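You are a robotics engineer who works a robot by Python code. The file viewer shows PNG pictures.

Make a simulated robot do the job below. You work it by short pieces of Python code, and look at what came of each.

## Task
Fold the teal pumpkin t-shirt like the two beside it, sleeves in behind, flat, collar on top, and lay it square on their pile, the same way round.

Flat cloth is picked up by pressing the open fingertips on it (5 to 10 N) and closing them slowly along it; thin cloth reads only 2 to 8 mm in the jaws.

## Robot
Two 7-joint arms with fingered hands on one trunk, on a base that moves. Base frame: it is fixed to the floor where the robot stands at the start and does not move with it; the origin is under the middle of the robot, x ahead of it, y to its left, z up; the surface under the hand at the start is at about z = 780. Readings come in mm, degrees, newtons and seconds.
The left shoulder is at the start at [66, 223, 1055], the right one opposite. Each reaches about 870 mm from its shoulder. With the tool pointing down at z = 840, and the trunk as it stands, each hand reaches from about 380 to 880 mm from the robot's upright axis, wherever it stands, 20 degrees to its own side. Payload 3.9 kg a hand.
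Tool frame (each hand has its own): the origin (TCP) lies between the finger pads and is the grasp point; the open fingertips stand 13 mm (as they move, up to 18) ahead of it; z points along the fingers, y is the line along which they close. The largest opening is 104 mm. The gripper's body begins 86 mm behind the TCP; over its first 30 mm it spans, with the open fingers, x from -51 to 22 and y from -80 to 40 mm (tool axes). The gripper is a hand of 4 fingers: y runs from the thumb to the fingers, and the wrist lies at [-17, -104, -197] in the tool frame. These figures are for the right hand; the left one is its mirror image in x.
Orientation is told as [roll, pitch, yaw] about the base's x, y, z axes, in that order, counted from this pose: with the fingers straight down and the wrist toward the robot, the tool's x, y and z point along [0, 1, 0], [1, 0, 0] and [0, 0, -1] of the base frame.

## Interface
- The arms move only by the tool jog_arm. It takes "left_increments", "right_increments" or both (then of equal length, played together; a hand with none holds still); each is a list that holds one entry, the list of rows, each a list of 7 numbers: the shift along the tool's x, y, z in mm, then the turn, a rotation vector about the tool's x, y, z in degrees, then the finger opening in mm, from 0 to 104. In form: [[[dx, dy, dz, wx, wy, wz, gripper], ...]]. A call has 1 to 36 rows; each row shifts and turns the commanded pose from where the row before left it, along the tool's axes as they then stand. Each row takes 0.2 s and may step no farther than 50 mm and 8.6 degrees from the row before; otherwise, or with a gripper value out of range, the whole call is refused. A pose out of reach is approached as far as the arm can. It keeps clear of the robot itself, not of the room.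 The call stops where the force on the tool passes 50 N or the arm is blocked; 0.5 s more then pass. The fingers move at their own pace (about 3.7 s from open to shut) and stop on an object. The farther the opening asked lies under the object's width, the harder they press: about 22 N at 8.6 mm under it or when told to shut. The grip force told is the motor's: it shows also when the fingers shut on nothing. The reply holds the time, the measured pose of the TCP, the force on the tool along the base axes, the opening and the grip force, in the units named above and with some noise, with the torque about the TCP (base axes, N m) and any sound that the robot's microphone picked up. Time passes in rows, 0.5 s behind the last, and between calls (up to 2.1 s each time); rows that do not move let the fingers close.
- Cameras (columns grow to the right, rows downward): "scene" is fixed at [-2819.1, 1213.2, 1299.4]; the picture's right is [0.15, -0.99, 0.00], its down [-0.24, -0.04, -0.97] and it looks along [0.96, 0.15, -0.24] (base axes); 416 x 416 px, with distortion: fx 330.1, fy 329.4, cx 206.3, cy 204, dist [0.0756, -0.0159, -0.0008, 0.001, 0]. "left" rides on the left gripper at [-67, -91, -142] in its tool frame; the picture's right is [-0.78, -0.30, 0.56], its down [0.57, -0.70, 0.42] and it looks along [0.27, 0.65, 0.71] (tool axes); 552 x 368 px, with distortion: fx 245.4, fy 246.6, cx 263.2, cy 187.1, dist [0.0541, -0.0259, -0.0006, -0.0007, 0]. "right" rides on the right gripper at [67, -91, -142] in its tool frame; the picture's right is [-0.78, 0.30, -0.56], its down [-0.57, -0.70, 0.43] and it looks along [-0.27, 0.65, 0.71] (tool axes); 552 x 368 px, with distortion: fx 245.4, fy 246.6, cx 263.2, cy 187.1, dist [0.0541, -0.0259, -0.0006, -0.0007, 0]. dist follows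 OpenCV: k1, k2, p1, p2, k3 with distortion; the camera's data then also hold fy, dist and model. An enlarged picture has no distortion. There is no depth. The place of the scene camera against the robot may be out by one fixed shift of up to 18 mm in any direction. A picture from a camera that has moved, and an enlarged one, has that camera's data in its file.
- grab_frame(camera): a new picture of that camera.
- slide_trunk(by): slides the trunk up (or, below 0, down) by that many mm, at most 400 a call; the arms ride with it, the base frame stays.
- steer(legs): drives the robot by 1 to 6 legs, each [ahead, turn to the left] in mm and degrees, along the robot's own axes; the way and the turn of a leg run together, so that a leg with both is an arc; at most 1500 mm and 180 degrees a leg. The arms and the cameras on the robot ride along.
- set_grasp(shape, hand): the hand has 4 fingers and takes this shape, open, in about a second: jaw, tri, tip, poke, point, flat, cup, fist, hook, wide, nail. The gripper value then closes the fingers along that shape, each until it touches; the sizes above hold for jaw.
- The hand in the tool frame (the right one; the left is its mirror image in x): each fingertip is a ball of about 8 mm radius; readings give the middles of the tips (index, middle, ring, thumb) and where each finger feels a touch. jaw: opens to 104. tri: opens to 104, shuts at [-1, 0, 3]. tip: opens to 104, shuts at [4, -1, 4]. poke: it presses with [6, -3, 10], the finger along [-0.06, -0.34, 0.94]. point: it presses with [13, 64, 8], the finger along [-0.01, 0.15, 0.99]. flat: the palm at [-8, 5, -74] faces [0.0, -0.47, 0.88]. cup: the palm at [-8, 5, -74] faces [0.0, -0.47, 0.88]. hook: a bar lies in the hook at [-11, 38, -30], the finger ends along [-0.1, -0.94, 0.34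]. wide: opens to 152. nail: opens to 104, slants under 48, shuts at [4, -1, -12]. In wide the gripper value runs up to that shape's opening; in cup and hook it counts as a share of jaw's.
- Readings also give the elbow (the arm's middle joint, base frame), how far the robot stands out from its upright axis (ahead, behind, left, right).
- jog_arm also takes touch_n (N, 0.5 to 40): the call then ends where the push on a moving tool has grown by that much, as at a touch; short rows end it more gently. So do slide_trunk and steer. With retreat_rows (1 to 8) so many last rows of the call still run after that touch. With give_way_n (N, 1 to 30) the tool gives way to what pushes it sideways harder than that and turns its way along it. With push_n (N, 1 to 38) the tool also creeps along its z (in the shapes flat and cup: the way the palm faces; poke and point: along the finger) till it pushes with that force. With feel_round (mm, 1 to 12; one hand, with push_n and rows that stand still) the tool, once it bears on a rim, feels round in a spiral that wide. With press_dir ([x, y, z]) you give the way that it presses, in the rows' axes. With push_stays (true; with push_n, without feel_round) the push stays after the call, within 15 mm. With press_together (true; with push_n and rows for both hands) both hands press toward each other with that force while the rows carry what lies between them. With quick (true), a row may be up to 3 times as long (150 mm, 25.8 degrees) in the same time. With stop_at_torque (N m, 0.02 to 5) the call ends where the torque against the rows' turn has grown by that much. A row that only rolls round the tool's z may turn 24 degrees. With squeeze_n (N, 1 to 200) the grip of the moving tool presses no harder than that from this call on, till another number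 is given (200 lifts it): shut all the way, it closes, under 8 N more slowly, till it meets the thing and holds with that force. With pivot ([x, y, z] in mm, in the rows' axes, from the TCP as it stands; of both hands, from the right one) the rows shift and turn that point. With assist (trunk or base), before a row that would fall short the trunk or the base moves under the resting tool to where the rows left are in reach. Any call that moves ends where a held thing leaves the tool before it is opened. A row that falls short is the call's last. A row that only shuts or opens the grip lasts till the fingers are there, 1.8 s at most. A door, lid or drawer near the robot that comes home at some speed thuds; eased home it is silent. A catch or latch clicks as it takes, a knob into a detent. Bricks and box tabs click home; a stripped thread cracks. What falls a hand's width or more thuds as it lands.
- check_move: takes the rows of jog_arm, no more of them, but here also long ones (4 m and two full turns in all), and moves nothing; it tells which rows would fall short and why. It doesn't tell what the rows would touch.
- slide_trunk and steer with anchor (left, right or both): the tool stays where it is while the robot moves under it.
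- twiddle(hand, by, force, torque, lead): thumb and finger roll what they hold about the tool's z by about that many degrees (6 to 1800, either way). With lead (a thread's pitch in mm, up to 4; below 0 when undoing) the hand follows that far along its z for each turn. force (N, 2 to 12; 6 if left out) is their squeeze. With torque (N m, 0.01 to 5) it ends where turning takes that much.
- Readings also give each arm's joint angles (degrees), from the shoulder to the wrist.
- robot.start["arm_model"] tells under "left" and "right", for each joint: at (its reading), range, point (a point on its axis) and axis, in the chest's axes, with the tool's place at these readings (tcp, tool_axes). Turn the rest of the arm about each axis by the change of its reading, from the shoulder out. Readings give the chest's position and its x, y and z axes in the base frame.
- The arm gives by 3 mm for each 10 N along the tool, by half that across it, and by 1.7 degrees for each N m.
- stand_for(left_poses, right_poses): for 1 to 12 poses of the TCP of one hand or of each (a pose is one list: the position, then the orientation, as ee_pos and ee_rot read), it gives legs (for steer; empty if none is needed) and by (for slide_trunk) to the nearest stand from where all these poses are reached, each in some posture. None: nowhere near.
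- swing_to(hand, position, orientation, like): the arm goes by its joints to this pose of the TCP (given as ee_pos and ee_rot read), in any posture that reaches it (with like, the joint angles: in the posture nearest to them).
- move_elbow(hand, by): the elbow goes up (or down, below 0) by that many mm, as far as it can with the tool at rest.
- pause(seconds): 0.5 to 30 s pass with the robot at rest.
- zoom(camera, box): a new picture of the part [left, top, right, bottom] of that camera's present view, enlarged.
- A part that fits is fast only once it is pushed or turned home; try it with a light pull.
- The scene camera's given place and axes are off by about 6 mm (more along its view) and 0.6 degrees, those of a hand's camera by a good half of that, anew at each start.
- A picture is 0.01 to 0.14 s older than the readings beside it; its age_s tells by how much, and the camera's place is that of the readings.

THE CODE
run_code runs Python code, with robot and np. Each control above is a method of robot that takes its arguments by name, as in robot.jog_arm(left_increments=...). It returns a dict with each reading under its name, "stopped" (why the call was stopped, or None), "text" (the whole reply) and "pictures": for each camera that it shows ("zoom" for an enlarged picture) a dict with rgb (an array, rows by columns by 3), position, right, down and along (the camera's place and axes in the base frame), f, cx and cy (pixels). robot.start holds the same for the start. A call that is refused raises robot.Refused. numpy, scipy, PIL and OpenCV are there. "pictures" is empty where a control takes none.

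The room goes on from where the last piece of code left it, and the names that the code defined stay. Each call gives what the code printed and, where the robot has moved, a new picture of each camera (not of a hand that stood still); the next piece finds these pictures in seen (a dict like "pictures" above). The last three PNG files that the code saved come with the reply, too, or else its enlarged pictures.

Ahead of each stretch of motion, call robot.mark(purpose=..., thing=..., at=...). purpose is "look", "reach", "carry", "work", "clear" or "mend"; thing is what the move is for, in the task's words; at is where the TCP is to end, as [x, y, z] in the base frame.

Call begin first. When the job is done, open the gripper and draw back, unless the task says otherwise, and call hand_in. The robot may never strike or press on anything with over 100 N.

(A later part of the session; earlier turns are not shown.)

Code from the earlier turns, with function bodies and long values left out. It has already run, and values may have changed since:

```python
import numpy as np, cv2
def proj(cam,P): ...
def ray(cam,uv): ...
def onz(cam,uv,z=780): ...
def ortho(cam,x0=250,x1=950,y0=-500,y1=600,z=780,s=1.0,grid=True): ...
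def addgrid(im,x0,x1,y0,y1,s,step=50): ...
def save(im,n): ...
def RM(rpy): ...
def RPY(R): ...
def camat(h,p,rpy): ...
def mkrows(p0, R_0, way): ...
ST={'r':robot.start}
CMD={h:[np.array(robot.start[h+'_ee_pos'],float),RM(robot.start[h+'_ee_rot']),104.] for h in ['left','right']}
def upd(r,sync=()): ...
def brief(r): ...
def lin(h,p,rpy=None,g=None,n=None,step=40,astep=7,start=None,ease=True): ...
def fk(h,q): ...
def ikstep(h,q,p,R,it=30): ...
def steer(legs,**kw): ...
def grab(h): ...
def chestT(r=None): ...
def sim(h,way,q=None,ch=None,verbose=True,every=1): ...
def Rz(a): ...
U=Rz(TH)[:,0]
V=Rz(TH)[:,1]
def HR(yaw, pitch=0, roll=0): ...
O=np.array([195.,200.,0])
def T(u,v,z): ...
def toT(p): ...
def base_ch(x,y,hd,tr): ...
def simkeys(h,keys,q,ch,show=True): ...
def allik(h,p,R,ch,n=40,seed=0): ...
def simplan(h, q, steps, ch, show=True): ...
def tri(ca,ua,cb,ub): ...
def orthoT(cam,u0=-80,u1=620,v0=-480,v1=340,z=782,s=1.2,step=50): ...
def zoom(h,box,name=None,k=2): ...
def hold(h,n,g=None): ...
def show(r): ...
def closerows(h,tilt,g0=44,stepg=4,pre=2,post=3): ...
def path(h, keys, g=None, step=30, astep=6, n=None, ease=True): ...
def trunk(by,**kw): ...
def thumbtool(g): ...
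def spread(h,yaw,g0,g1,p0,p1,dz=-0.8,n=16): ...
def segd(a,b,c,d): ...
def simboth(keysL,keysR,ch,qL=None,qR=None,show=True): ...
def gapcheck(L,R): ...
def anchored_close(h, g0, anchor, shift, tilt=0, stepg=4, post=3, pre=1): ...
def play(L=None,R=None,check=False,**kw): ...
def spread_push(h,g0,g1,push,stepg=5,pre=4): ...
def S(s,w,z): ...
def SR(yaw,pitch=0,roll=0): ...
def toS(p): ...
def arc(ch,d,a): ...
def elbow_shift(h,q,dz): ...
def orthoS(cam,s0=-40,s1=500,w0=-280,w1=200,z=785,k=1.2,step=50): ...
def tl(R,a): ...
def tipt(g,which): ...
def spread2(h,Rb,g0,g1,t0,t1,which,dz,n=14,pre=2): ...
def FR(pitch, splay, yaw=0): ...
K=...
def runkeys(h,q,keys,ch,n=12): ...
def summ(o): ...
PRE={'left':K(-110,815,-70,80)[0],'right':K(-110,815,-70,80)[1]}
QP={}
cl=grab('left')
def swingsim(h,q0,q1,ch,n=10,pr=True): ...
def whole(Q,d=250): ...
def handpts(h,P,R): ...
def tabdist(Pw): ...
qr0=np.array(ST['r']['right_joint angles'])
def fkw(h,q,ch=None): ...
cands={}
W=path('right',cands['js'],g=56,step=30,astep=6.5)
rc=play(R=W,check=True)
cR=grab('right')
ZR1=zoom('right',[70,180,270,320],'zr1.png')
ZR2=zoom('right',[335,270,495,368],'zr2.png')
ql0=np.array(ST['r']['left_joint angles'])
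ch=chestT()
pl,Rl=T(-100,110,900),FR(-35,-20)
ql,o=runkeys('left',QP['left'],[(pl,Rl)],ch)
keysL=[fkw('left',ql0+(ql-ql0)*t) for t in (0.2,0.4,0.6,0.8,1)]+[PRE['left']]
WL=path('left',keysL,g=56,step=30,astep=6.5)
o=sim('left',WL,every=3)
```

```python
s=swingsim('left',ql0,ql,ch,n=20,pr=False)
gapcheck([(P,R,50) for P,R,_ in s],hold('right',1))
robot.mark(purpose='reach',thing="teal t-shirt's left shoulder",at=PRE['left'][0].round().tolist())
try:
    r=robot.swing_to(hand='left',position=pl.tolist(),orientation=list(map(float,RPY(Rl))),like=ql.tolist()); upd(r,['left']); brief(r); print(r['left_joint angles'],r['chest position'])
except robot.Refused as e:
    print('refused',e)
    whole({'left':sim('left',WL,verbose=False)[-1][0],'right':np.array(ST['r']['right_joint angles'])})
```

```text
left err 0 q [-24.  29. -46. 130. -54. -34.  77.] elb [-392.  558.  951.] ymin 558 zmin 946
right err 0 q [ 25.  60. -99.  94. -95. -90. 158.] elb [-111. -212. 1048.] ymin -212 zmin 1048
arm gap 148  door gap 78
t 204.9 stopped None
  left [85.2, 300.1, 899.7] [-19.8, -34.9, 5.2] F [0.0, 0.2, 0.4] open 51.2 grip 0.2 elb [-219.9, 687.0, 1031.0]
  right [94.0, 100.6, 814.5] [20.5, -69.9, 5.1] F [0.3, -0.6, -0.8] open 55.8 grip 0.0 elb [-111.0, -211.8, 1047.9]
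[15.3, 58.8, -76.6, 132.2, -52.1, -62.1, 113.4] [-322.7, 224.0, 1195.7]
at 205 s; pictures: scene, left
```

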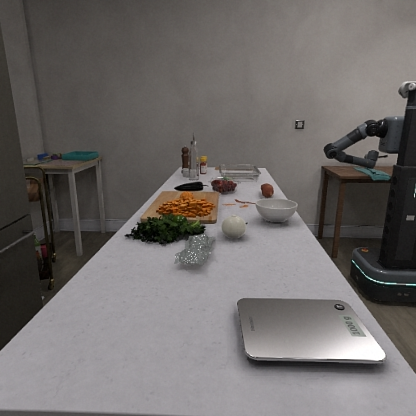

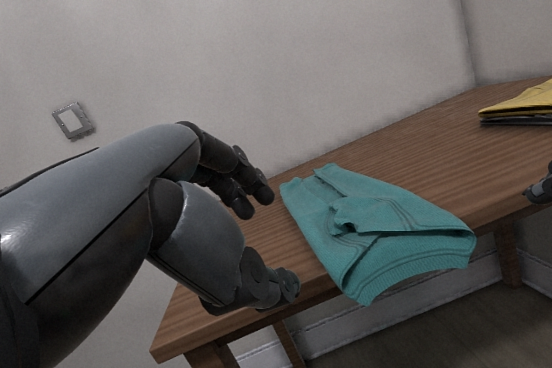

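```python
cL=grab('left'); print(toT(cL['position']))
ZL1=zoom('left',[265,150,505,320],'zl1.png')
print(ZL1['rgb'].shape,ZR1['rgb'].shape)
```

```text
[-263.93593867   95.1868703   976.6       ]
(372, 552, 3) (372, 552, 3)
at 205 s; pictures: zl1.png
```

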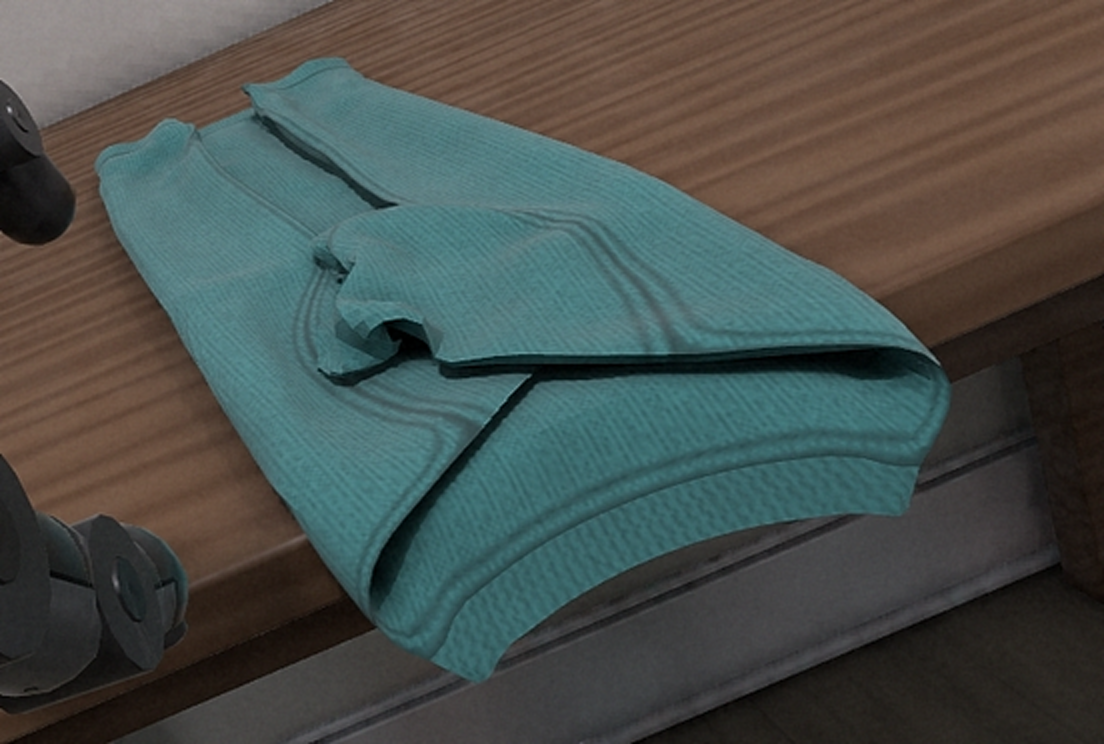

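```python
pp={'Ltip':((487,680),(117,382)),'Rtip':((903,516),(702,622)),'Lbase':((432,660),(114,331)),'Rbase':((920,465),(760,598)),'Lfold':((370,590),(125,245)),'Rfold':((948,390),(875,520)),'cross':((530,373),(555,318))}
for k,(a,b) in pp.items():
    P,e=tri(ZL1,[np.array(a)/2],ZR1,[np.array(b)/2]); print(k,toT(P).round(),e)
# table edges
print('L top edge',[toT(p).round() for p in onz(ZL1,np.array([(200,585),(290,545),(930,305),(1090,232)])/2,780)])
print('L hem',[toT(p).round() for p in onz(ZL1,np.array([(97,160),(345,60),(225,120)])/2,786)])
print('L sides',[toT(p).round() for p in onz(ZL1,np.array([(110,225),(190,355),(270,490),(480,118),(640,170),(830,275)])/2,787)])
def onu(cam,uv,u):
    r=ray(cam,uv); t=(u-(cam['position']-O)@U)/(r@U); return cam['position']+r*t[:,None]
print('R edge at u=8',[toT(p).round() for p in onu(ZR1,np.array([(10,135),(160,200),(10,170),(10,278),(105,320),(850,640),(1090,740),(10,490),(600,740)])/2,8)])
print('R pile',[toT(p).round() for p in onz(ZR2,np.array([(150,410)])/2,782)])
```

```text
Ltip [-46.  42. 754.] 1.6
Rtip [-52. -62. 756.] 0.0
Lbase [-39.  51. 760.] 2.9
Rbase [-49. -70. 763.] 3.2
Lfold [-30.  60. 774.] 3.6
Rfold [-48. -82. 780.] 0.7
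cross [  2.  -7. 793.] 4.4
L top edge [array([ -7.,  98., 780.]), array([ -6.,  71., 780.]), array([ -19., -107.,  780.]), array([ -17., -154.,  780.])]
L hem [array([399.,  56., 786.]), array([ 385., -108.,  786.]), array([368., -23., 786.])]
L sides [array([273.,  70., 787.]), array([105.,  69., 787.]), array([ 10.,  69., 787.]), array([ 207., -103.,  787.]), array([ 100., -108.,  787.]), array([ -0., -96., 787.])]
R edge at u=8 [array([  8., 115., 783.]), array([  8.,  81., 783.]), array([  8., 111., 777.]), array([  8.,  98., 758.]), array([  8.,  77., 758.]), array([  8., -88., 757.]), array([   8., -140.,  757.]), array([  8.,  74., 724.]), array([  8., -50., 723.])]
R pile [array([-321.,  -59.,  782.])]
at 205 s; pictures: none, as the robot has not moved
```

```python
a=orthoT(cL,-120,480,-500,340,780,1.2); b=orthoT(cl,-120,480,-500,340,780,1.2)
save(a,'a.png'); save(b,'b.png')
```

```text
at 205 s; pictures: a.png, b.png
```

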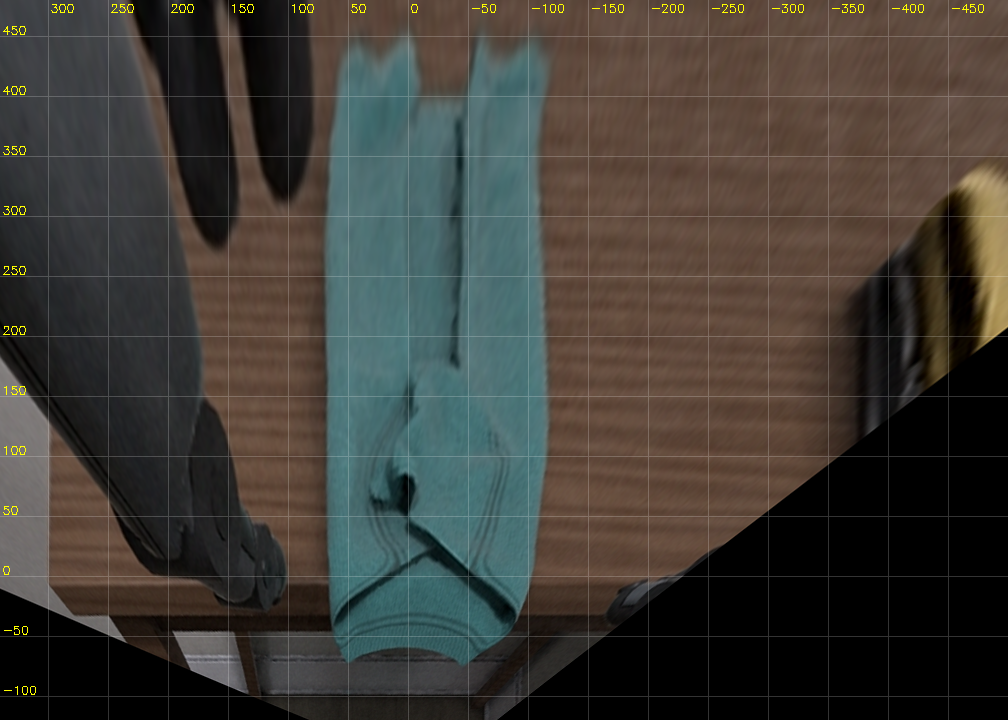

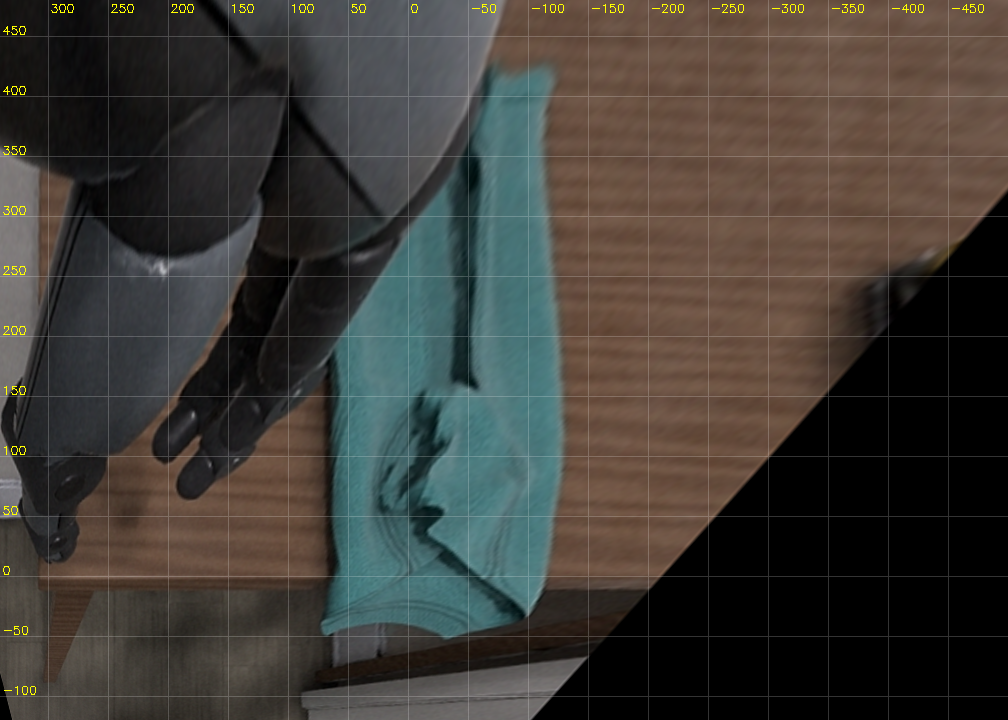

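```python
ch=chestT()
a=K(-82,771,-76)[0]; b=K(-76,773,-76)[1]
WL=path('left',[(T(-100,72,830),FR(-60,-20)),a],g=70,step=25,astep=5); WR=lin('right',*b,g=70,n=len(WL))
gap,dg,o=gapcheck(WL,WR)
Q={h:o[h][-1][0] for h in o}
for d in (230,260):
  for (u,z,p) in [(350,815,30),(350,815,45),(350,815,55),(395,850,45)]:
    s=''
    for i,h in enumerate(['left','right']):
        q,_=runkeys(h,Q[h],[k[i] for k in [K(-12,775,-75),K(10,850,-55),K(50,905,-25)]],ch)
        q,oo=runkeys(h,q,[k[i] for k in [K(300,900,5),K(u,z,p)]],arc(ch,d,0)); s+=' %s err %.0f %s'%(h[0],oo[-1][1],q.round())
    print(d,u,z,p,s)
rc=play(L=WL,R=WR,check=True)
if 'every row' in rc['text']:
    robot.mark(purpose='reach',thing="teal t-shirt's shoulders",at=a[0].round().tolist())
    r=play(L=WL,R=WR); print(r['left_joint angles'],r['right_joint angles'])
```

```text
left err 0 q [  18.   25.  -85.   66. -105.  -83.  150.] elb [-181.  550.  937.] ymin 550 zmin 937
right err 0 q [ 25.  47. -97.  74. -96. -93. 163.] elb [ -99. -163. 1000.] ymin -209 zmin 1000
arm gap 31  door gap 79
230 350 815 30  l err 0 [ 58.  21. -58.  64.  64. -68.  58.] r err 0 [  83.   45. -106.   73.  113.  -42.   44.]
230 350 815 45  l err 5 [ 75.   3. -66.  20.  91. -74.  38.] r err 0 [ 78.  31. -97.  43. 124. -66.  31.]
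230 350 815 55  l err 40 [ 72.   6. -63.  24.  91. -83.  42.] r err 21 [ 69.  19. -61.  25.  91. -88.  29.]
230 395 850 45  l err 39 [ 76.   8. -65.  25.  91. -78.  41.] r err 20 [ 73.  19. -61.  22.  91. -82.  26.]
260 350 815 30  l err 0 [ 53.  25. -58.  75.  61. -70.  64.] r err 0 [  84.   51. -108.   84.  108.  -38.   52.]
260 350 815 45  l err 0 [ 62.  15. -55.  52.  75. -79.  53.] r err 0 [  80.   40. -100.   62.  122.  -60.   38.]
260 350 815 55  l err 11 [ 75.  -0. -62.  13.  91. -83.  37.] r err 0 [ 76.  26. -95.  35. 126. -78.  30.]
260 395 850 45  l err 9 [ 78.   3. -63.  17.  91. -78.  37.] r err 0 [ 80.  29. -95.  39. 123. -71.  30.]
every row is in reach
left fingertips at the last pose, as now bent (base frame): [[118.0, 230.0, 803.0], [123.0, 250.0, 802.0], [126.0, 272.0, 802.0], [104.0, 238.0, 738.0]]
right fingertips at the last pose, as now bent (base frame): [[134.0, 136.0, 807.0], [143.0, 117.0, 806.0], [149.0, 96.0, 804.0], [120.0, 125.0, 737.0]]
t 207.3 stopped None
  left [108.7, 239.3, 771.6] [-21.7, -76.1, 7.0] F [-0.1, 0.1, 0.4] open 71.9 grip 0.0 elb [-183.0, 549.0, 935.0]
  right [125.8, 124.9, 772.9] [20.7, -76.0, 4.4] F [0.7, -0.3, -0.6] open 69.3 grip 0.1 elb [-101.0, -163.0, 999.0]
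[17.9, 24.4, -84.0, 66.1, -105.2, -83.2, 150.2] [24.5, 46.6, -96.0, 73.9, -96.5, -92.5, 162.9]
at 207 s; pictures: scene, right, left
```

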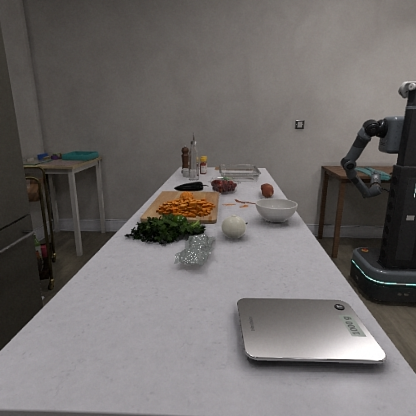

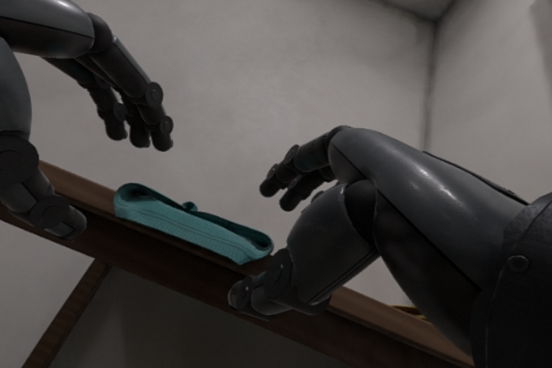

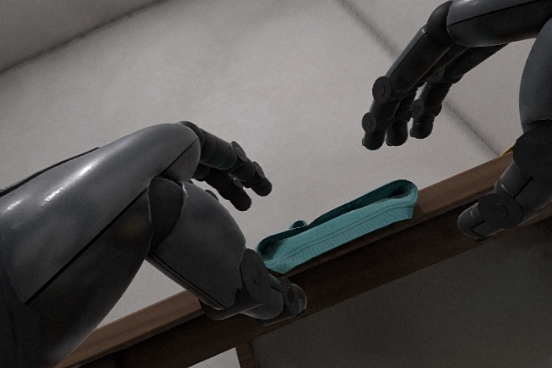

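```python
ZL2=zoom('left',[230,140,470,330],'zl2.png'); ZR3=zoom('right',[70,140,310,330],'zr3.png')
print(toT(ZL2['position']).round(),toT(ZR3['position']).round(),ZL2['rgb'].shape)
for h in CMD:
    r=ST['r']; p=np.array(r[h+'_ee_pos']); R=RM(r[h+'_ee_rot']); print(h,[toT(p+R@np.array(t)).round() for t in r[h+'_fingertips']])
```

```text
[-256.   33.  722.] [-249.  -53.  722.] (372, 552, 3)
left [array([-72.,  36., 814.]), array([-65.,  56., 811.]), array([-60.,  78., 810.]), array([-90.,  46., 729.])]
right [array([-66., -57., 814.]), array([-58., -77., 813.]), array([-53., -99., 812.]), array([-84., -67., 730.])]
at 207 s; pictures: zl2.png, zr3.png
```

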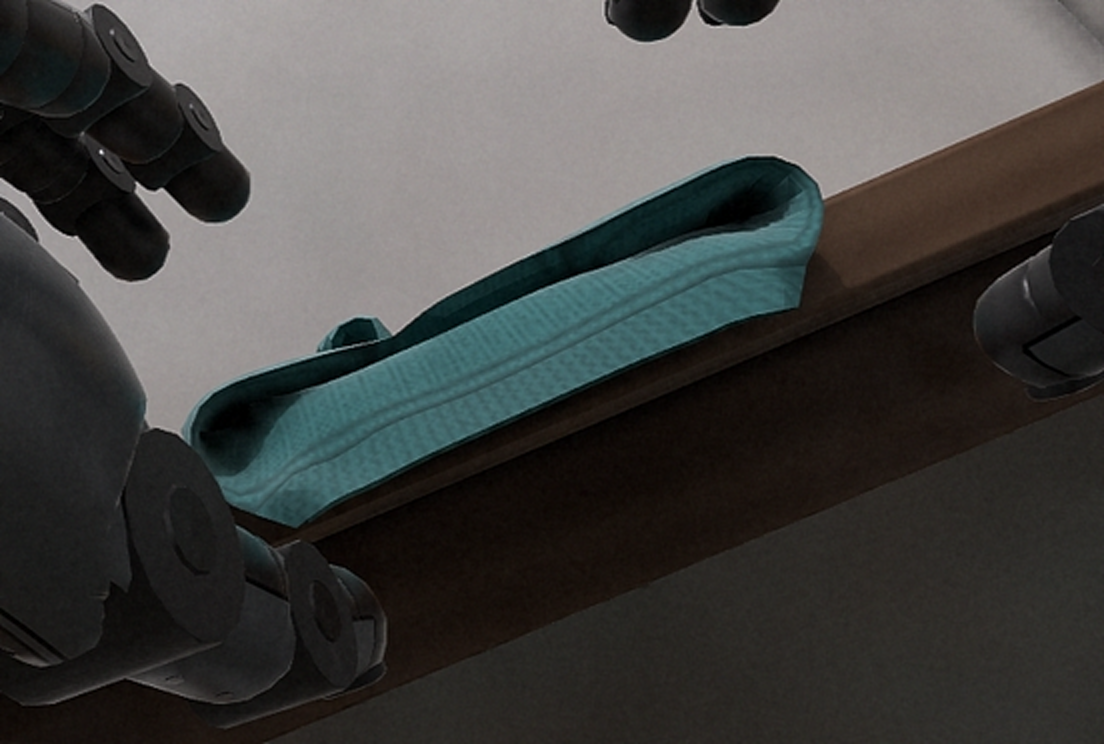

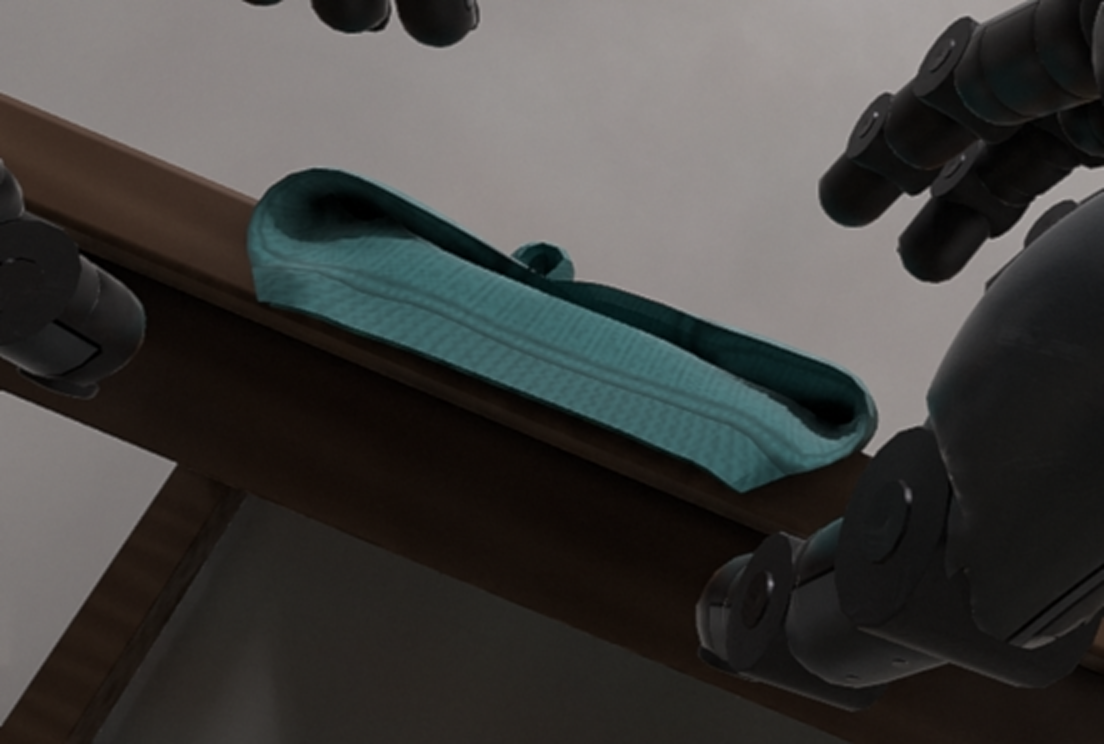

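```python
def t2(ca,a,cb,b):
    P,e=tri(ca,[np.array(a)/2],cb,[np.array(b)/2]); return toT(P).round(),e
print('left cam  Ltip',t2(ZL1,(487,680),ZL2,(297,527)),'Rtip',t2(ZL1,(903,516),ZL2,(799,305)))
print('right cam Ltip',t2(ZR1,(117,382),ZR3,(258,301)),'Rtip',t2(ZR1,(702,622),ZR3,(742,491)))
print('stereo    Ltip',t2(ZL2,(297,527),ZR3,(258,301)),'Rtip',t2(ZL2,(799,305),ZR3,(742,491)))
def plane(cam,a,b):
    r=ray(cam,np.array([a,b])/2); n=np.cross(r[0],r[1]); n/=np.linalg.norm(n); return n,n@cam['position']
def edge(c1,a1,b1,c2,a2,b2,vs=(50,-70)):
    n1,d1=plane(c1,a1,b1); n2,d2=plane(c2,a2,b2)
    return [toT(np.linalg.solve(np.array([n1,n2,V]),[d1,d2,O@V+v])).round(1) for v in vs]
print('left: lower edge',edge(ZL1,(190,642),(1100,268),ZL2,(345,530),(1040,240)))
print('left: top edge',edge(ZL1,(200,590),(1090,228),ZL2,(825,198),(1100,82)))
print('right: top edge',edge(ZR1,(10,135),(160,200),ZR3,(5,95),(255,198)))
print('right: lower edge',edge(ZR1,(10,278),(1090,790),ZR3,(30,212),(760,532)))
print('left loop',[toT(p).round() for p in onu(ZL2,np.array([(185,435),(822,215),(225,385),(765,157)])/2,-30)])
print('right loop',[toT(p).round() for p in onu(ZR3,np.array([(248,240),(877,420),(315,170),(830,365)])/2,-30)])
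print('right cam lower edge for z', [(u,toT(onu(ZR3,np.array([(760,532)])/2,u)[0]).round(),toT(onu(ZR3,np.array([(255,198)])/2,u)[0]).round()) for u in (-5,0,5,10)])
print('left cam lower edge for z', [(u,toT(onu(ZL2,np.array([(345,530)])/2,u)[0]).round(),toT(onu(ZL2,np.array([(825,198)])/2,u)[0]).round()) for u in (-5,0,5,10)])
```

```text
left cam  Ltip (array([-42.,  44., 748.]), np.float64(4.8)) Rtip (array([-46., -66., 750.]), np.float64(0.9))
right cam Ltip (array([-28.,  50., 752.]), np.float64(0.9)) Rtip (array([-36., -62., 754.]), np.float64(0.9))
stereo    Ltip (array([-34.,  47., 750.]), np.float64(2.6)) Rtip (array([-56., -61., 750.]), np.float64(2.5))
left: lower edge [array([ 10.4,  50. , 749. ]), array([  8.2, -70. , 748.9])]
left: top edge [array([ -5.1,  50. , 776. ]), array([ -8. , -70. , 775.8])]
right: top edge [array([ 15.1,  50. , 782.4]), array([  4.8, -70. , 781.2])]
right: lower edge [array([ 15. ,  50. , 755.4]), array([ 3.000e-01, -7.000e+01,  7.521e+02])]
left loop [array([-30.,  64., 778.]), array([-30., -90., 768.]), array([-30.,  51., 785.]), array([-30., -87., 785.])]
right loop [array([-30.,  58., 763.]), array([-30., -85., 780.]), array([-30.,  55., 783.]), array([-30., -70., 788.])]
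right cam lower edge for z [(-5, array([ -5., -71., 751.]), array([ -5.,  75., 778.])), (0, array([  0., -71., 752.]), array([  0.,  78., 779.])), (5, array([  5., -72., 753.]), array([  5.,  81., 780.])), (10, array([ 10., -72., 753.]), array([ 10.,  83., 781.]))]
left cam lower edge for z [(-5, array([ -5.,  38., 747.]), array([  -5., -106.,  777.])), (0, array([ -0.,  38., 748.]), array([   0., -109.,  778.])), (5, array([  5.,  38., 748.]), array([   5., -112.,  779.])), (10, array([ 10.,  38., 749.]), array([  10., -115.,  780.]))]
at 207 s; pictures: none, as the robot has not moved
```

```python
GL=(T(-15,50,772),FR(-75,-20)); GR=(T(-7,-70,775),FR(-75,20))
robot.mark(purpose='reach',thing="teal t-shirt's shoulders",at=GL[0].round().tolist())
WL=lin('left',*GL,g=66,n=5); WR=lin('right',*GR,g=66,n=5)
r=play(L=WL,R=WR,touch_n=4)
if not r['stopped']:
    gs=[58,50,42,34,26,18,12,0,0,0,0]
    WL=[(GL[0]+[0,0,6*min(1,(i+1)/6)],GL[1],g) for i,g in enumerate(gs)]
    WR=[(GR[0]+[0,0,6*min(1,(i+1)/6)],GR[1],g) for i,g in enumerate(gs)]
    r=play(L=WL,R=WR)
print(r['text'])
```

```text
t 210.6 stopped None
  left [175.6, 248.2, 772.5] [-21.1, -74.9, 6.4] F [0.0, 0.0, 0.3] open 68.0 grip 0.1 elb [-153.1, 539.0, 943.0]
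  right [195.7, 128.8, 774.3] [20.5, -74.9, 4.7] F [0.6, -0.4, -0.6] open 66.7 grip 0.0 elb [-78.0, -147.9, 1001.9]
t 213.6 stopped None
  left [175.6, 248.1, 780.0] [-21.3, -75.2, 6.7] F [0.0, 0.5, 4.4] open 8.6 grip 20.1 elb [-153.0, 543.0, 944.8]
  right [195.3, 128.6, 782.1] [20.6, -75.2, 4.5] F [1.0, -1.1, 4.1] open 7.3 grip 20.4 elb [-78.0, -152.0, 1005.8]
clock: 213.6
left_ee_pos: [175.6, 248.1, 780.0]
left_ee_rot: [-21.3, -75.2, 6.7]
left_contact_force: [0.0, 0.5, 4.4]
left_mean force: [0.09, 0.23, 3.19]
left_wrist_torque: [0.04, -0.03, 0.01]
left_opening: 8.6
left_grip_force: 20.1
left_shape: jaw
left_fingertips: [[-7.9, 12.0, 3.7], [11.3, 13.2, 3.4], [30.5, 7.5, 0.9], [-0.1, -3.8, 0.5]]
left_touch: [-, -, [31.5, 2.4, 4.9], -]
left_joint angles: [23.4, 23.3, -80.8, 61.6, -102.3, -77.6, 154.4]
left_elbow: [-153.0, 543.0, 944.8]
right_ee_pos: [195.3, 128.6, 782.1]
right_ee_rot: [20.6, -75.2, 4.5]
right_contact_force: [1.0, -1.1, 4.1]
right_mean force: [0.99, -0.71, 1.56]
right_wrist_torque: [0.0, -0.17, 0.16]
right_opening: 7.3
right_grip_force: 20.4
right_shape: jaw
right_fingertips: [[7.3, 10.6, 4.6], [-10.9, 13.4, 3.8], [-30.2, 7.2, 0.5], [-0.1, -6.7, 0.7]]
right_touch: [-, -, [-31.2, 2.2, 2.6], -]
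right_joint angles: [29.3, 45.3, -92.9, 69.2, -93.8, -85.7, 167.4]
right_elbow: [-78.0, -152.0, 1005.8]
left joints allow a turn about the tool's z of: [110.0, -30.0]
right joints allow a turn about the tool's z of: [10.0, -190.0]
trunk travel left (down, up): [-648.0, 292.0]
robot x, y, heading: [-323.1, 224.8, 5.4]
stands out: [530.0, 240.0, 370.0, 470.0]
chest position: [-323.8, 224.0, 1195.5]
chest axes: [[0.996, 0.0898, 0.0008], [-0.0898, 0.996, -0.0001], [-0.0008, 0.0, 1.0]]
stops so far: 2
at 214 s; pictures: scene, right, left
```

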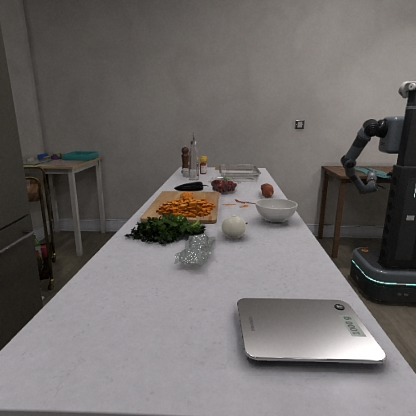

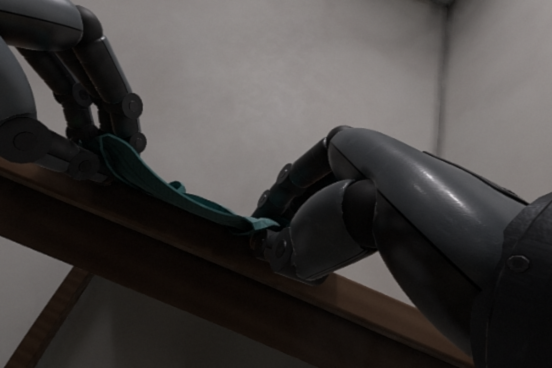

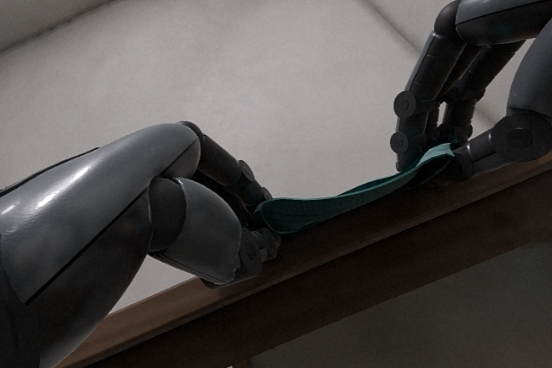

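```python
Za=zoom('left',[370,95,500,195],'za.png'); Zb=zoom('right',[55,100,185,200],'zb.png'); Zc=zoom('left',[215,170,345,270],'zc.png')
```

```text
at 214 s; pictures: za.png, zb.png, zc.png
```

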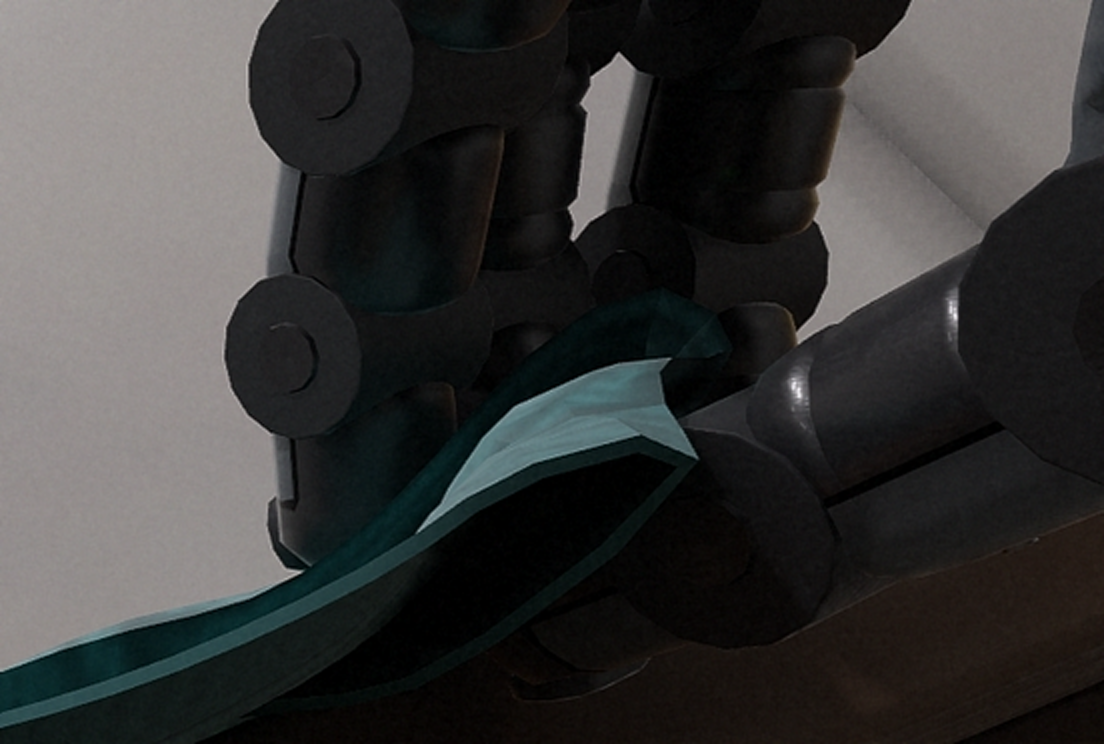

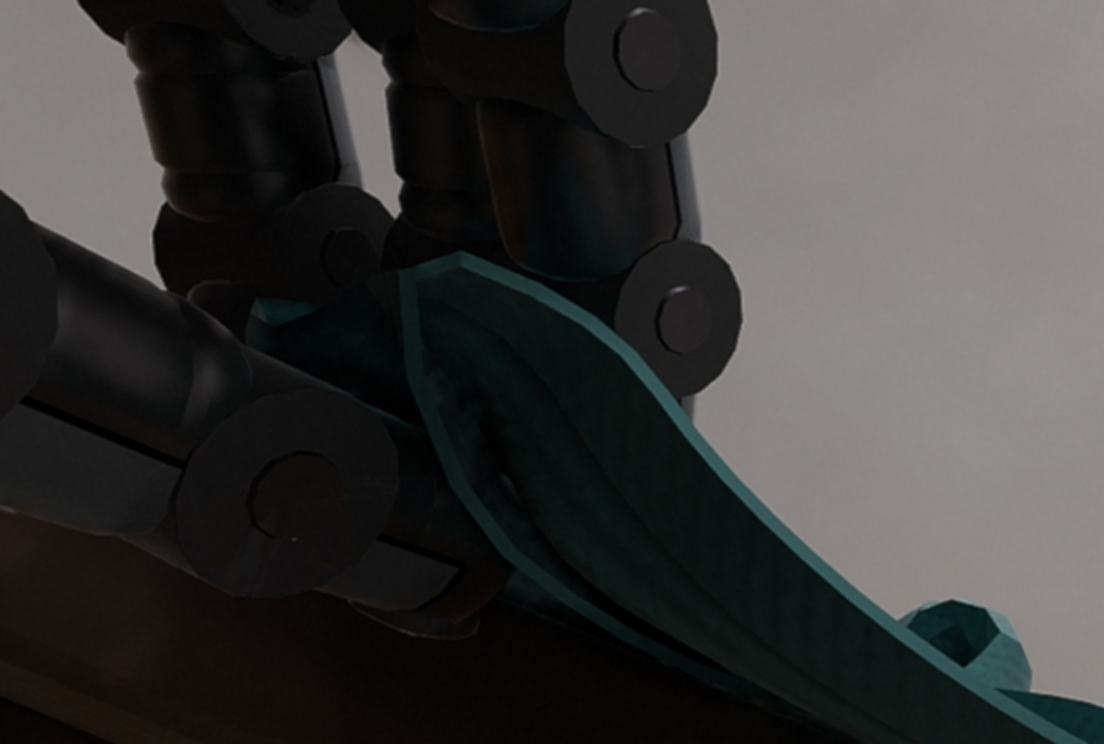

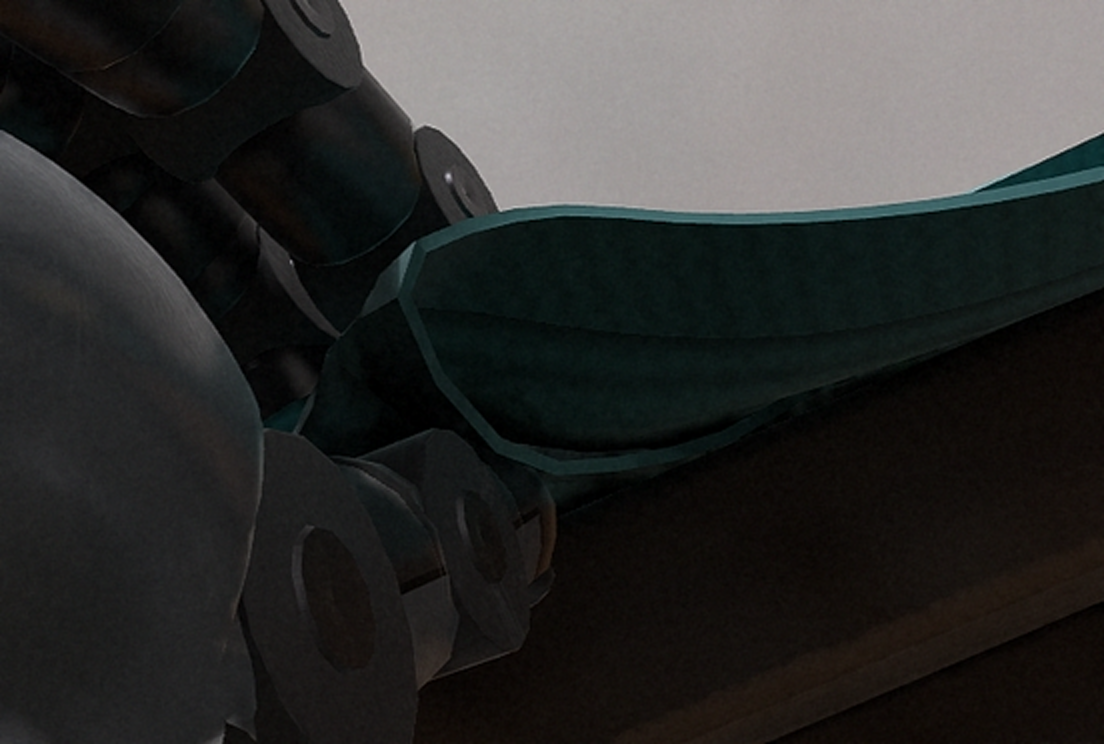

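```python
from scipy.optimize import minimize
import matplotlib; matplotlib.use('Agg'); import matplotlib.pyplot as plt
def elastica(pathpts,c=38,Ltot=400,N=40,hem=385):
    ds=Ltot/N; B=c**3; th=np.full(N,np.pi)-np.linspace(0,0.01,N); res=[]
    def shape(th): return hem+np.cumsum(ds*np.cos(th)),np.cumsum(ds*np.sin(th))
    for (tu,tz) in pathpts:
        def E(th):
            x,z=shape(th); d=np.diff(np.r_[np.pi,th]); fl=np.where(np.cos(th)>0.3,12.,0.); pen=np.minimum(z-fl,0)
            k=200
            e=0.5*B*(d**2).sum()/ds+ds*z.sum()+0.5*50*(pen**2).sum()+0.5*k*((x[-1]-tu)**2+(z[-1]-tz)**2)
            gz=ds+50*pen; gz[-1]+=k*(z[-1]-tz); gx=k*(x[-1]-tu)
            g=np.cumsum(gz[::-1])[::-1]*ds*np.cos(th)-gx*ds*np.sin(th)+B/ds*(d-np.r_[d[1:],0])
            return e,g
        th=minimize(E,th,jac=True,method='BFGS',options={'maxiter':3000,'gtol':1e-1}).x
        x,z=shape(th); Fx=-200*(x[-1]-tu); Fz=-200*(z[-1]-tz)
        res.append((x,z,Fx,Fz,np.degrees(th[-1])))
    return res
try:
    fig,ax=plt.subplots(2,1,figsize=(10,9))
    for a_,P in zip(ax,([(-12,20),(0,55),(20,95),(50,130),(100,160),(160,170),(220,160),(270,135),(310,100),(335,65),(348,35)],[(-12,20),(5,50),(30,80),(65,105),(110,120),(160,125),(220,120),(270,105),(310,85),(335,60),(348,35)])):
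        rs=elastica(P)
        for (x,z,Fx,Fz,an),p in zip(rs,P):
            a_.plot(x,z); print(p,'Fx/N %.2f'%(Fx/(400-Fz)),'end dir (pitch equiv) %.0f'%(90-an))
        a_.set_aspect('equal'); print()
    fig.savefig('el.png')
except Exception as e: print(e)
```

```text
Traceback (most recent call last):
  File "code93", line 2, in <module>
    import matplotlib; matplotlib.use('Agg'); import matplotlib.pyplot as plt
    ^^^^^^^^^^^^^^^^^
ModuleNotFoundError: No module named 'matplotlib'
at 214 s; pictures: none, as the robot has not moved
```

```python
from scipy.optimize import minimize
def elastica(pathpts,c=38,Ltot=400,N=40,hem=385):
    ds=Ltot/N; B=c**3; th=np.full(N,np.pi)-np.linspace(0,0.01,N); res=[]
    def shape(th): return hem+np.cumsum(ds*np.cos(th)),np.cumsum(ds*np.sin(th))
    for (tu,tz) in pathpts:
        def E(th):
            x,z=shape(th); d=np.diff(np.r_[np.pi,th]); pen=np.minimum(z,0)
            k=200
            e=0.5*B*(d**2).sum()/ds+ds*z.sum()+0.5*50*(pen**2).sum()+0.5*k*((x[-1]-tu)**2+(z[-1]-tz)**2)
            gz=ds+50*pen; gz[-1]+=k*(z[-1]-tz); gx=k*(x[-1]-tu)
            g=np.cumsum(gz[::-1])[::-1]*ds*np.cos(th)-gx*ds*np.sin(th)+B/ds*(d-np.r_[d[1:],0])
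            return e,g
        th=minimize(E,th,jac=True,method='BFGS',options={'maxiter':3000,'gtol':1e-1}).x
        x,z=shape(th); Fx=-200*(x[-1]-tu); Fz=-200*(z[-1]-tz)
        res.append((x,z,Fx,Fz,np.degrees(th[-1])))
    return res
im=np.full((800,900,3),255,np.uint8)
for j,P in enumerate(([(-12,20),(0,55),(20,95),(50,130),(100,160),(160,170),(220,160),(270,135),(310,100),(335,65),(348,35)],[(-12,20),(5,50),(30,80),(65,105),(110,120),(160,125),(220,120),(270,105),(310,85),(335,60),(348,35)])):
    rs=elastica(P)
    for (x,z,Fx,Fz,an),p in zip(rs,P):
        cv2.polylines(im,[np.c_[60+2*x,380+400*j-2*z].astype(np.int32)],False,(0,100,120),1,cv2.LINE_AA); print(p,'Fx/N %.2f'%(Fx/(400-Fz)),'end dir (pitch equiv) %.0f'%(90-an))
    print()
save(im,'el.png')
```

```text
(-12, 20) Fx/N -0.24 end dir (pitch equiv) -64
(0, 55) Fx/N -0.41 end dir (pitch equiv) -47
(20, 95) Fx/N -0.48 end dir (pitch equiv) -35
(50, 130) Fx/N -0.31 end dir (pitch equiv) -22
(100, 160) Fx/N -0.06 end dir (pitch equiv) -5
(160, 170) Fx/N 0.09 end dir (pitch equiv) 10
(220, 160) Fx/N 0.13 end dir (pitch equiv) 21
(270, 135) Fx/N 0.11 end dir (pitch equiv) 28
(310, 100) Fx/N 0.06 end dir (pitch equiv) 27
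(335, 65) Fx/N -0.02 end dir (pitch equiv) 12
(348, 35) Fx/N -0.01 end dir (pitch equiv) 39

(-12, 20) Fx/N -0.24 end dir (pitch equiv) -64
(5, 50) Fx/N -0.04 end dir (pitch equiv) -32
(30, 80) Fx/N -0.03 end dir (pitch equiv) -14
(65, 105) Fx/N 0.03 end dir (pitch equiv) 2
(110, 120) Fx/N 0.08 end dir (pitch equiv) 18
(160, 125) Fx/N 0.11 end dir (pitch equiv) 29
(220, 120) Fx/N 0.11 end dir (pitch equiv) 36
(270, 105) Fx/N 0.09 end dir (pitch equiv) 37
(310, 85) Fx/N 0.04 end dir (pitch equiv) 27
(335, 60) Fx/N -0.02 end dir (pitch equiv) 14
(348, 35) Fx/N -0.01 end dir (pitch equiv) 39
at 214 s; pictures: el.png
```

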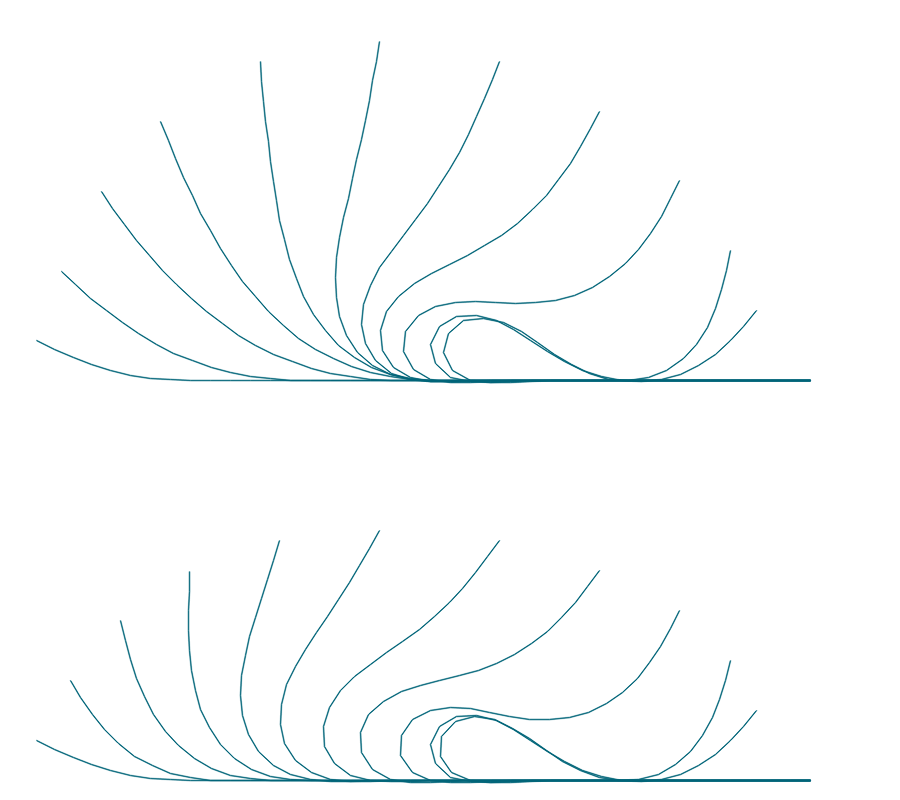

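```python
def KK(u,z,p,dv=0): return (T(u,50+dv,z),FR(p,-20)),(T(u+8,-70+dv,z+3),FR(p,20))
ks=[KK(-10,815,-68),KK(8,868,-50),KK(42,922,-25)]
WL=path('left',[k[0] for k in ks],g=0,step=16,astep=4.5); WR=path('right',[k[1] for k in ks],g=0,n=len(WL))
print(len(WL)); gap,dg,o=gapcheck(WL,WR); print(summ(o['left']));print(summ(o['right']))
ch=chestT(); ch2=arc(ch,220,0)
for i,h in enumerate(['left','right']):
    q,oo=runkeys(h,o[h][-1][0],[k[i] for k in [KK(295,885,10),KK(320,845,30),KK(330,815,45),KK(375,850,40)]],ch2); print(h,summ(oo),q.round(),'elb',oo[0][2][3].round())
rc=play(L=WL,R=WR,check=True)
if 'every row' in rc['text']:
    robot.mark(purpose='work',thing="fold the teal t-shirt in half",at=ks[-1][0][0].round().tolist())
    r=play(L=WL,R=WR); print(r['left_joint angles'],r['right_joint angles'])
```

```text
14
left err 0 q [ 31.  39. -63. 116. -15. -59.  93.] elb [-124.  615. 1002.] ymin 554 zmin 948
right err 0 q [ 54.  80. -90. 122. -24. -37. 132.] elb [ -67. -236. 1186.] ymin -238 zmin 1018
arm gap 35  door gap 65
err 0 j1 21 j2min 26 j4 66..116 j6 -75..-52 j7 93..152 elb y 554..615 z 948
err 0 j1 30 j2min 49 j4 75..122 j6 -83..-37 j7 132..166 elb y -238..-165 z 1018
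left err 11 j1 32 j2min 3 j4 21..116 j6 -78..-60 j7 38..92 elb y 422..634 z 1005 [ 76.   8. -67.  27.  90. -73.  41.] elb [ 100.  634. 1005.]
right err 0 j1 55 j2min 21 j4 24..121 j6 -72..-26 j7 24..130 elb y -215..52 z 1158 [ 79.  21. -90.  24. 120. -72.  24.] elb [ 155. -215. 1189.]
every row is in reach
left fingertips at the last pose, as now bent (base frame): [[244.0, 246.0, 927.0], [246.0, 264.0, 922.0], [242.0, 282.0, 916.0], [229.0, 253.0, 921.0]]
right fingertips at the last pose, as now bent (base frame): [[261.0, 144.0, 928.0], [268.0, 126.0, 923.0], [266.0, 107.0, 918.0], [247.0, 135.0, 921.0]]
t 216.9 stopped None
  left [232.3, 253.5, 922.4] [-20.2, -25.3, 5.4] F [-0.2, -0.1, 0.3] open 2.3 grip 22.0 elb [-118.8, 618.9, 1007.0]
  right [252.1, 134.6, 924.0] [20.1, -25.0, 5.2] F [0.2, 0.4, -0.4] open 2.6 grip 10.5 elb [-65.9, -235.8, 1188.1]
[31.9, 40.3, -64.2, 116.2, -15.4, -59.5, 94.4] [54.6, 80.3, -90.8, 121.6, -24.0, -37.5, 132.8]
at 217 s; pictures: scene, right, left
```

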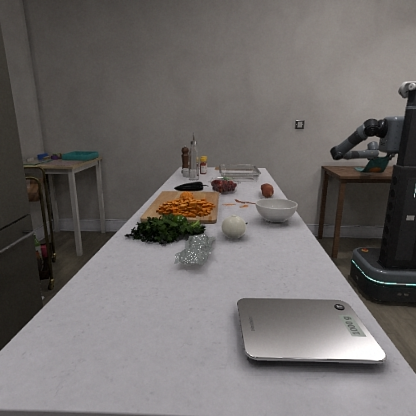

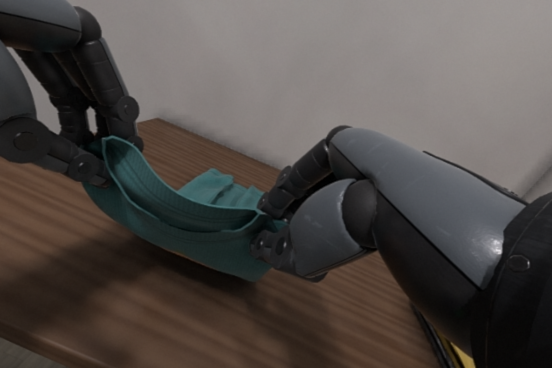

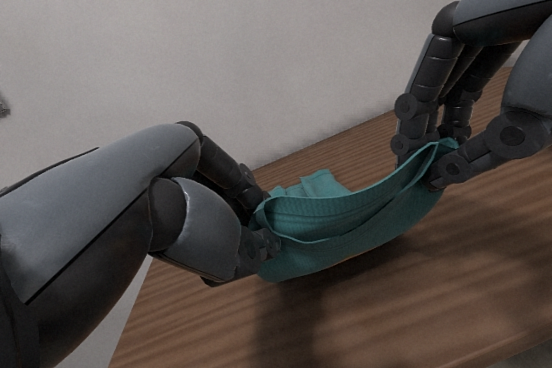

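```python
Zs=zoom('scene',[345,125,416,196],'zs.png'); Za=zoom('left',[230,120,470,290],'za.png'); Zb=zoom('right',[70,120,310,290],'zb.png')
print(ST['r']['text'])
```

```text
clock: 216.9
left_ee_pos: [232.3, 253.5, 922.4]
left_ee_rot: [-20.2, -25.3, 5.4]
left_contact_force: [-0.2, -0.1, 0.3]
left_wrist_torque: [0.01, 0.02, 0.01]
left_opening: 2.3
left_grip_force: 22.0
left_shape: jaw
left_fingertips: [[-7.3, 10.0, 3.7], [11.1, 9.3, 4.6], [28.9, 0.4, -2.3], [-0.5, -4.7, 1.4]]
left_joint angles: [31.9, 40.3, -64.2, 116.2, -15.4, -59.5, 94.4]
left_elbow: [-118.8, 618.9, 1007.0]
right_ee_pos: [252.1, 134.6, 924.0]
right_ee_rot: [20.1, -25.0, 5.2]
right_contact_force: [0.2, 0.4, -0.4]
right_wrist_torque: [0.01, -0.03, -0.02]
right_opening: 2.6
right_grip_force: 10.5
right_shape: jaw
right_fingertips: [[8.0, 9.4, 4.3], [-10.5, 11.1, 4.5], [-29.8, 6.3, -0.6], [-0.1, -7.1, 2.6]]
right_joint angles: [54.6, 80.3, -90.8, 121.6, -24.0, -37.5, 132.8]
right_elbow: [-65.9, -235.8, 1188.1]
left joints allow a turn about the tool's z of: [350.0, -90.0]
right joints allow a turn about the tool's z of: [110.0, -20.0]
trunk travel left (down, up): [-648.0, 292.0]
robot x, y, heading: [-323.1, 224.8, 5.4]
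stands out: [600.0, 240.0, 440.0, 560.0]
chest position: [-322.4, 224.4, 1195.1]
chest axes: [[0.996, 0.0899, -0.0003], [-0.0899, 0.996, 0.0001], [0.0004, 0.0, 1.0]]
stops so far: 2
at 217 s; pictures: zs.png, za.png, zb.png
```

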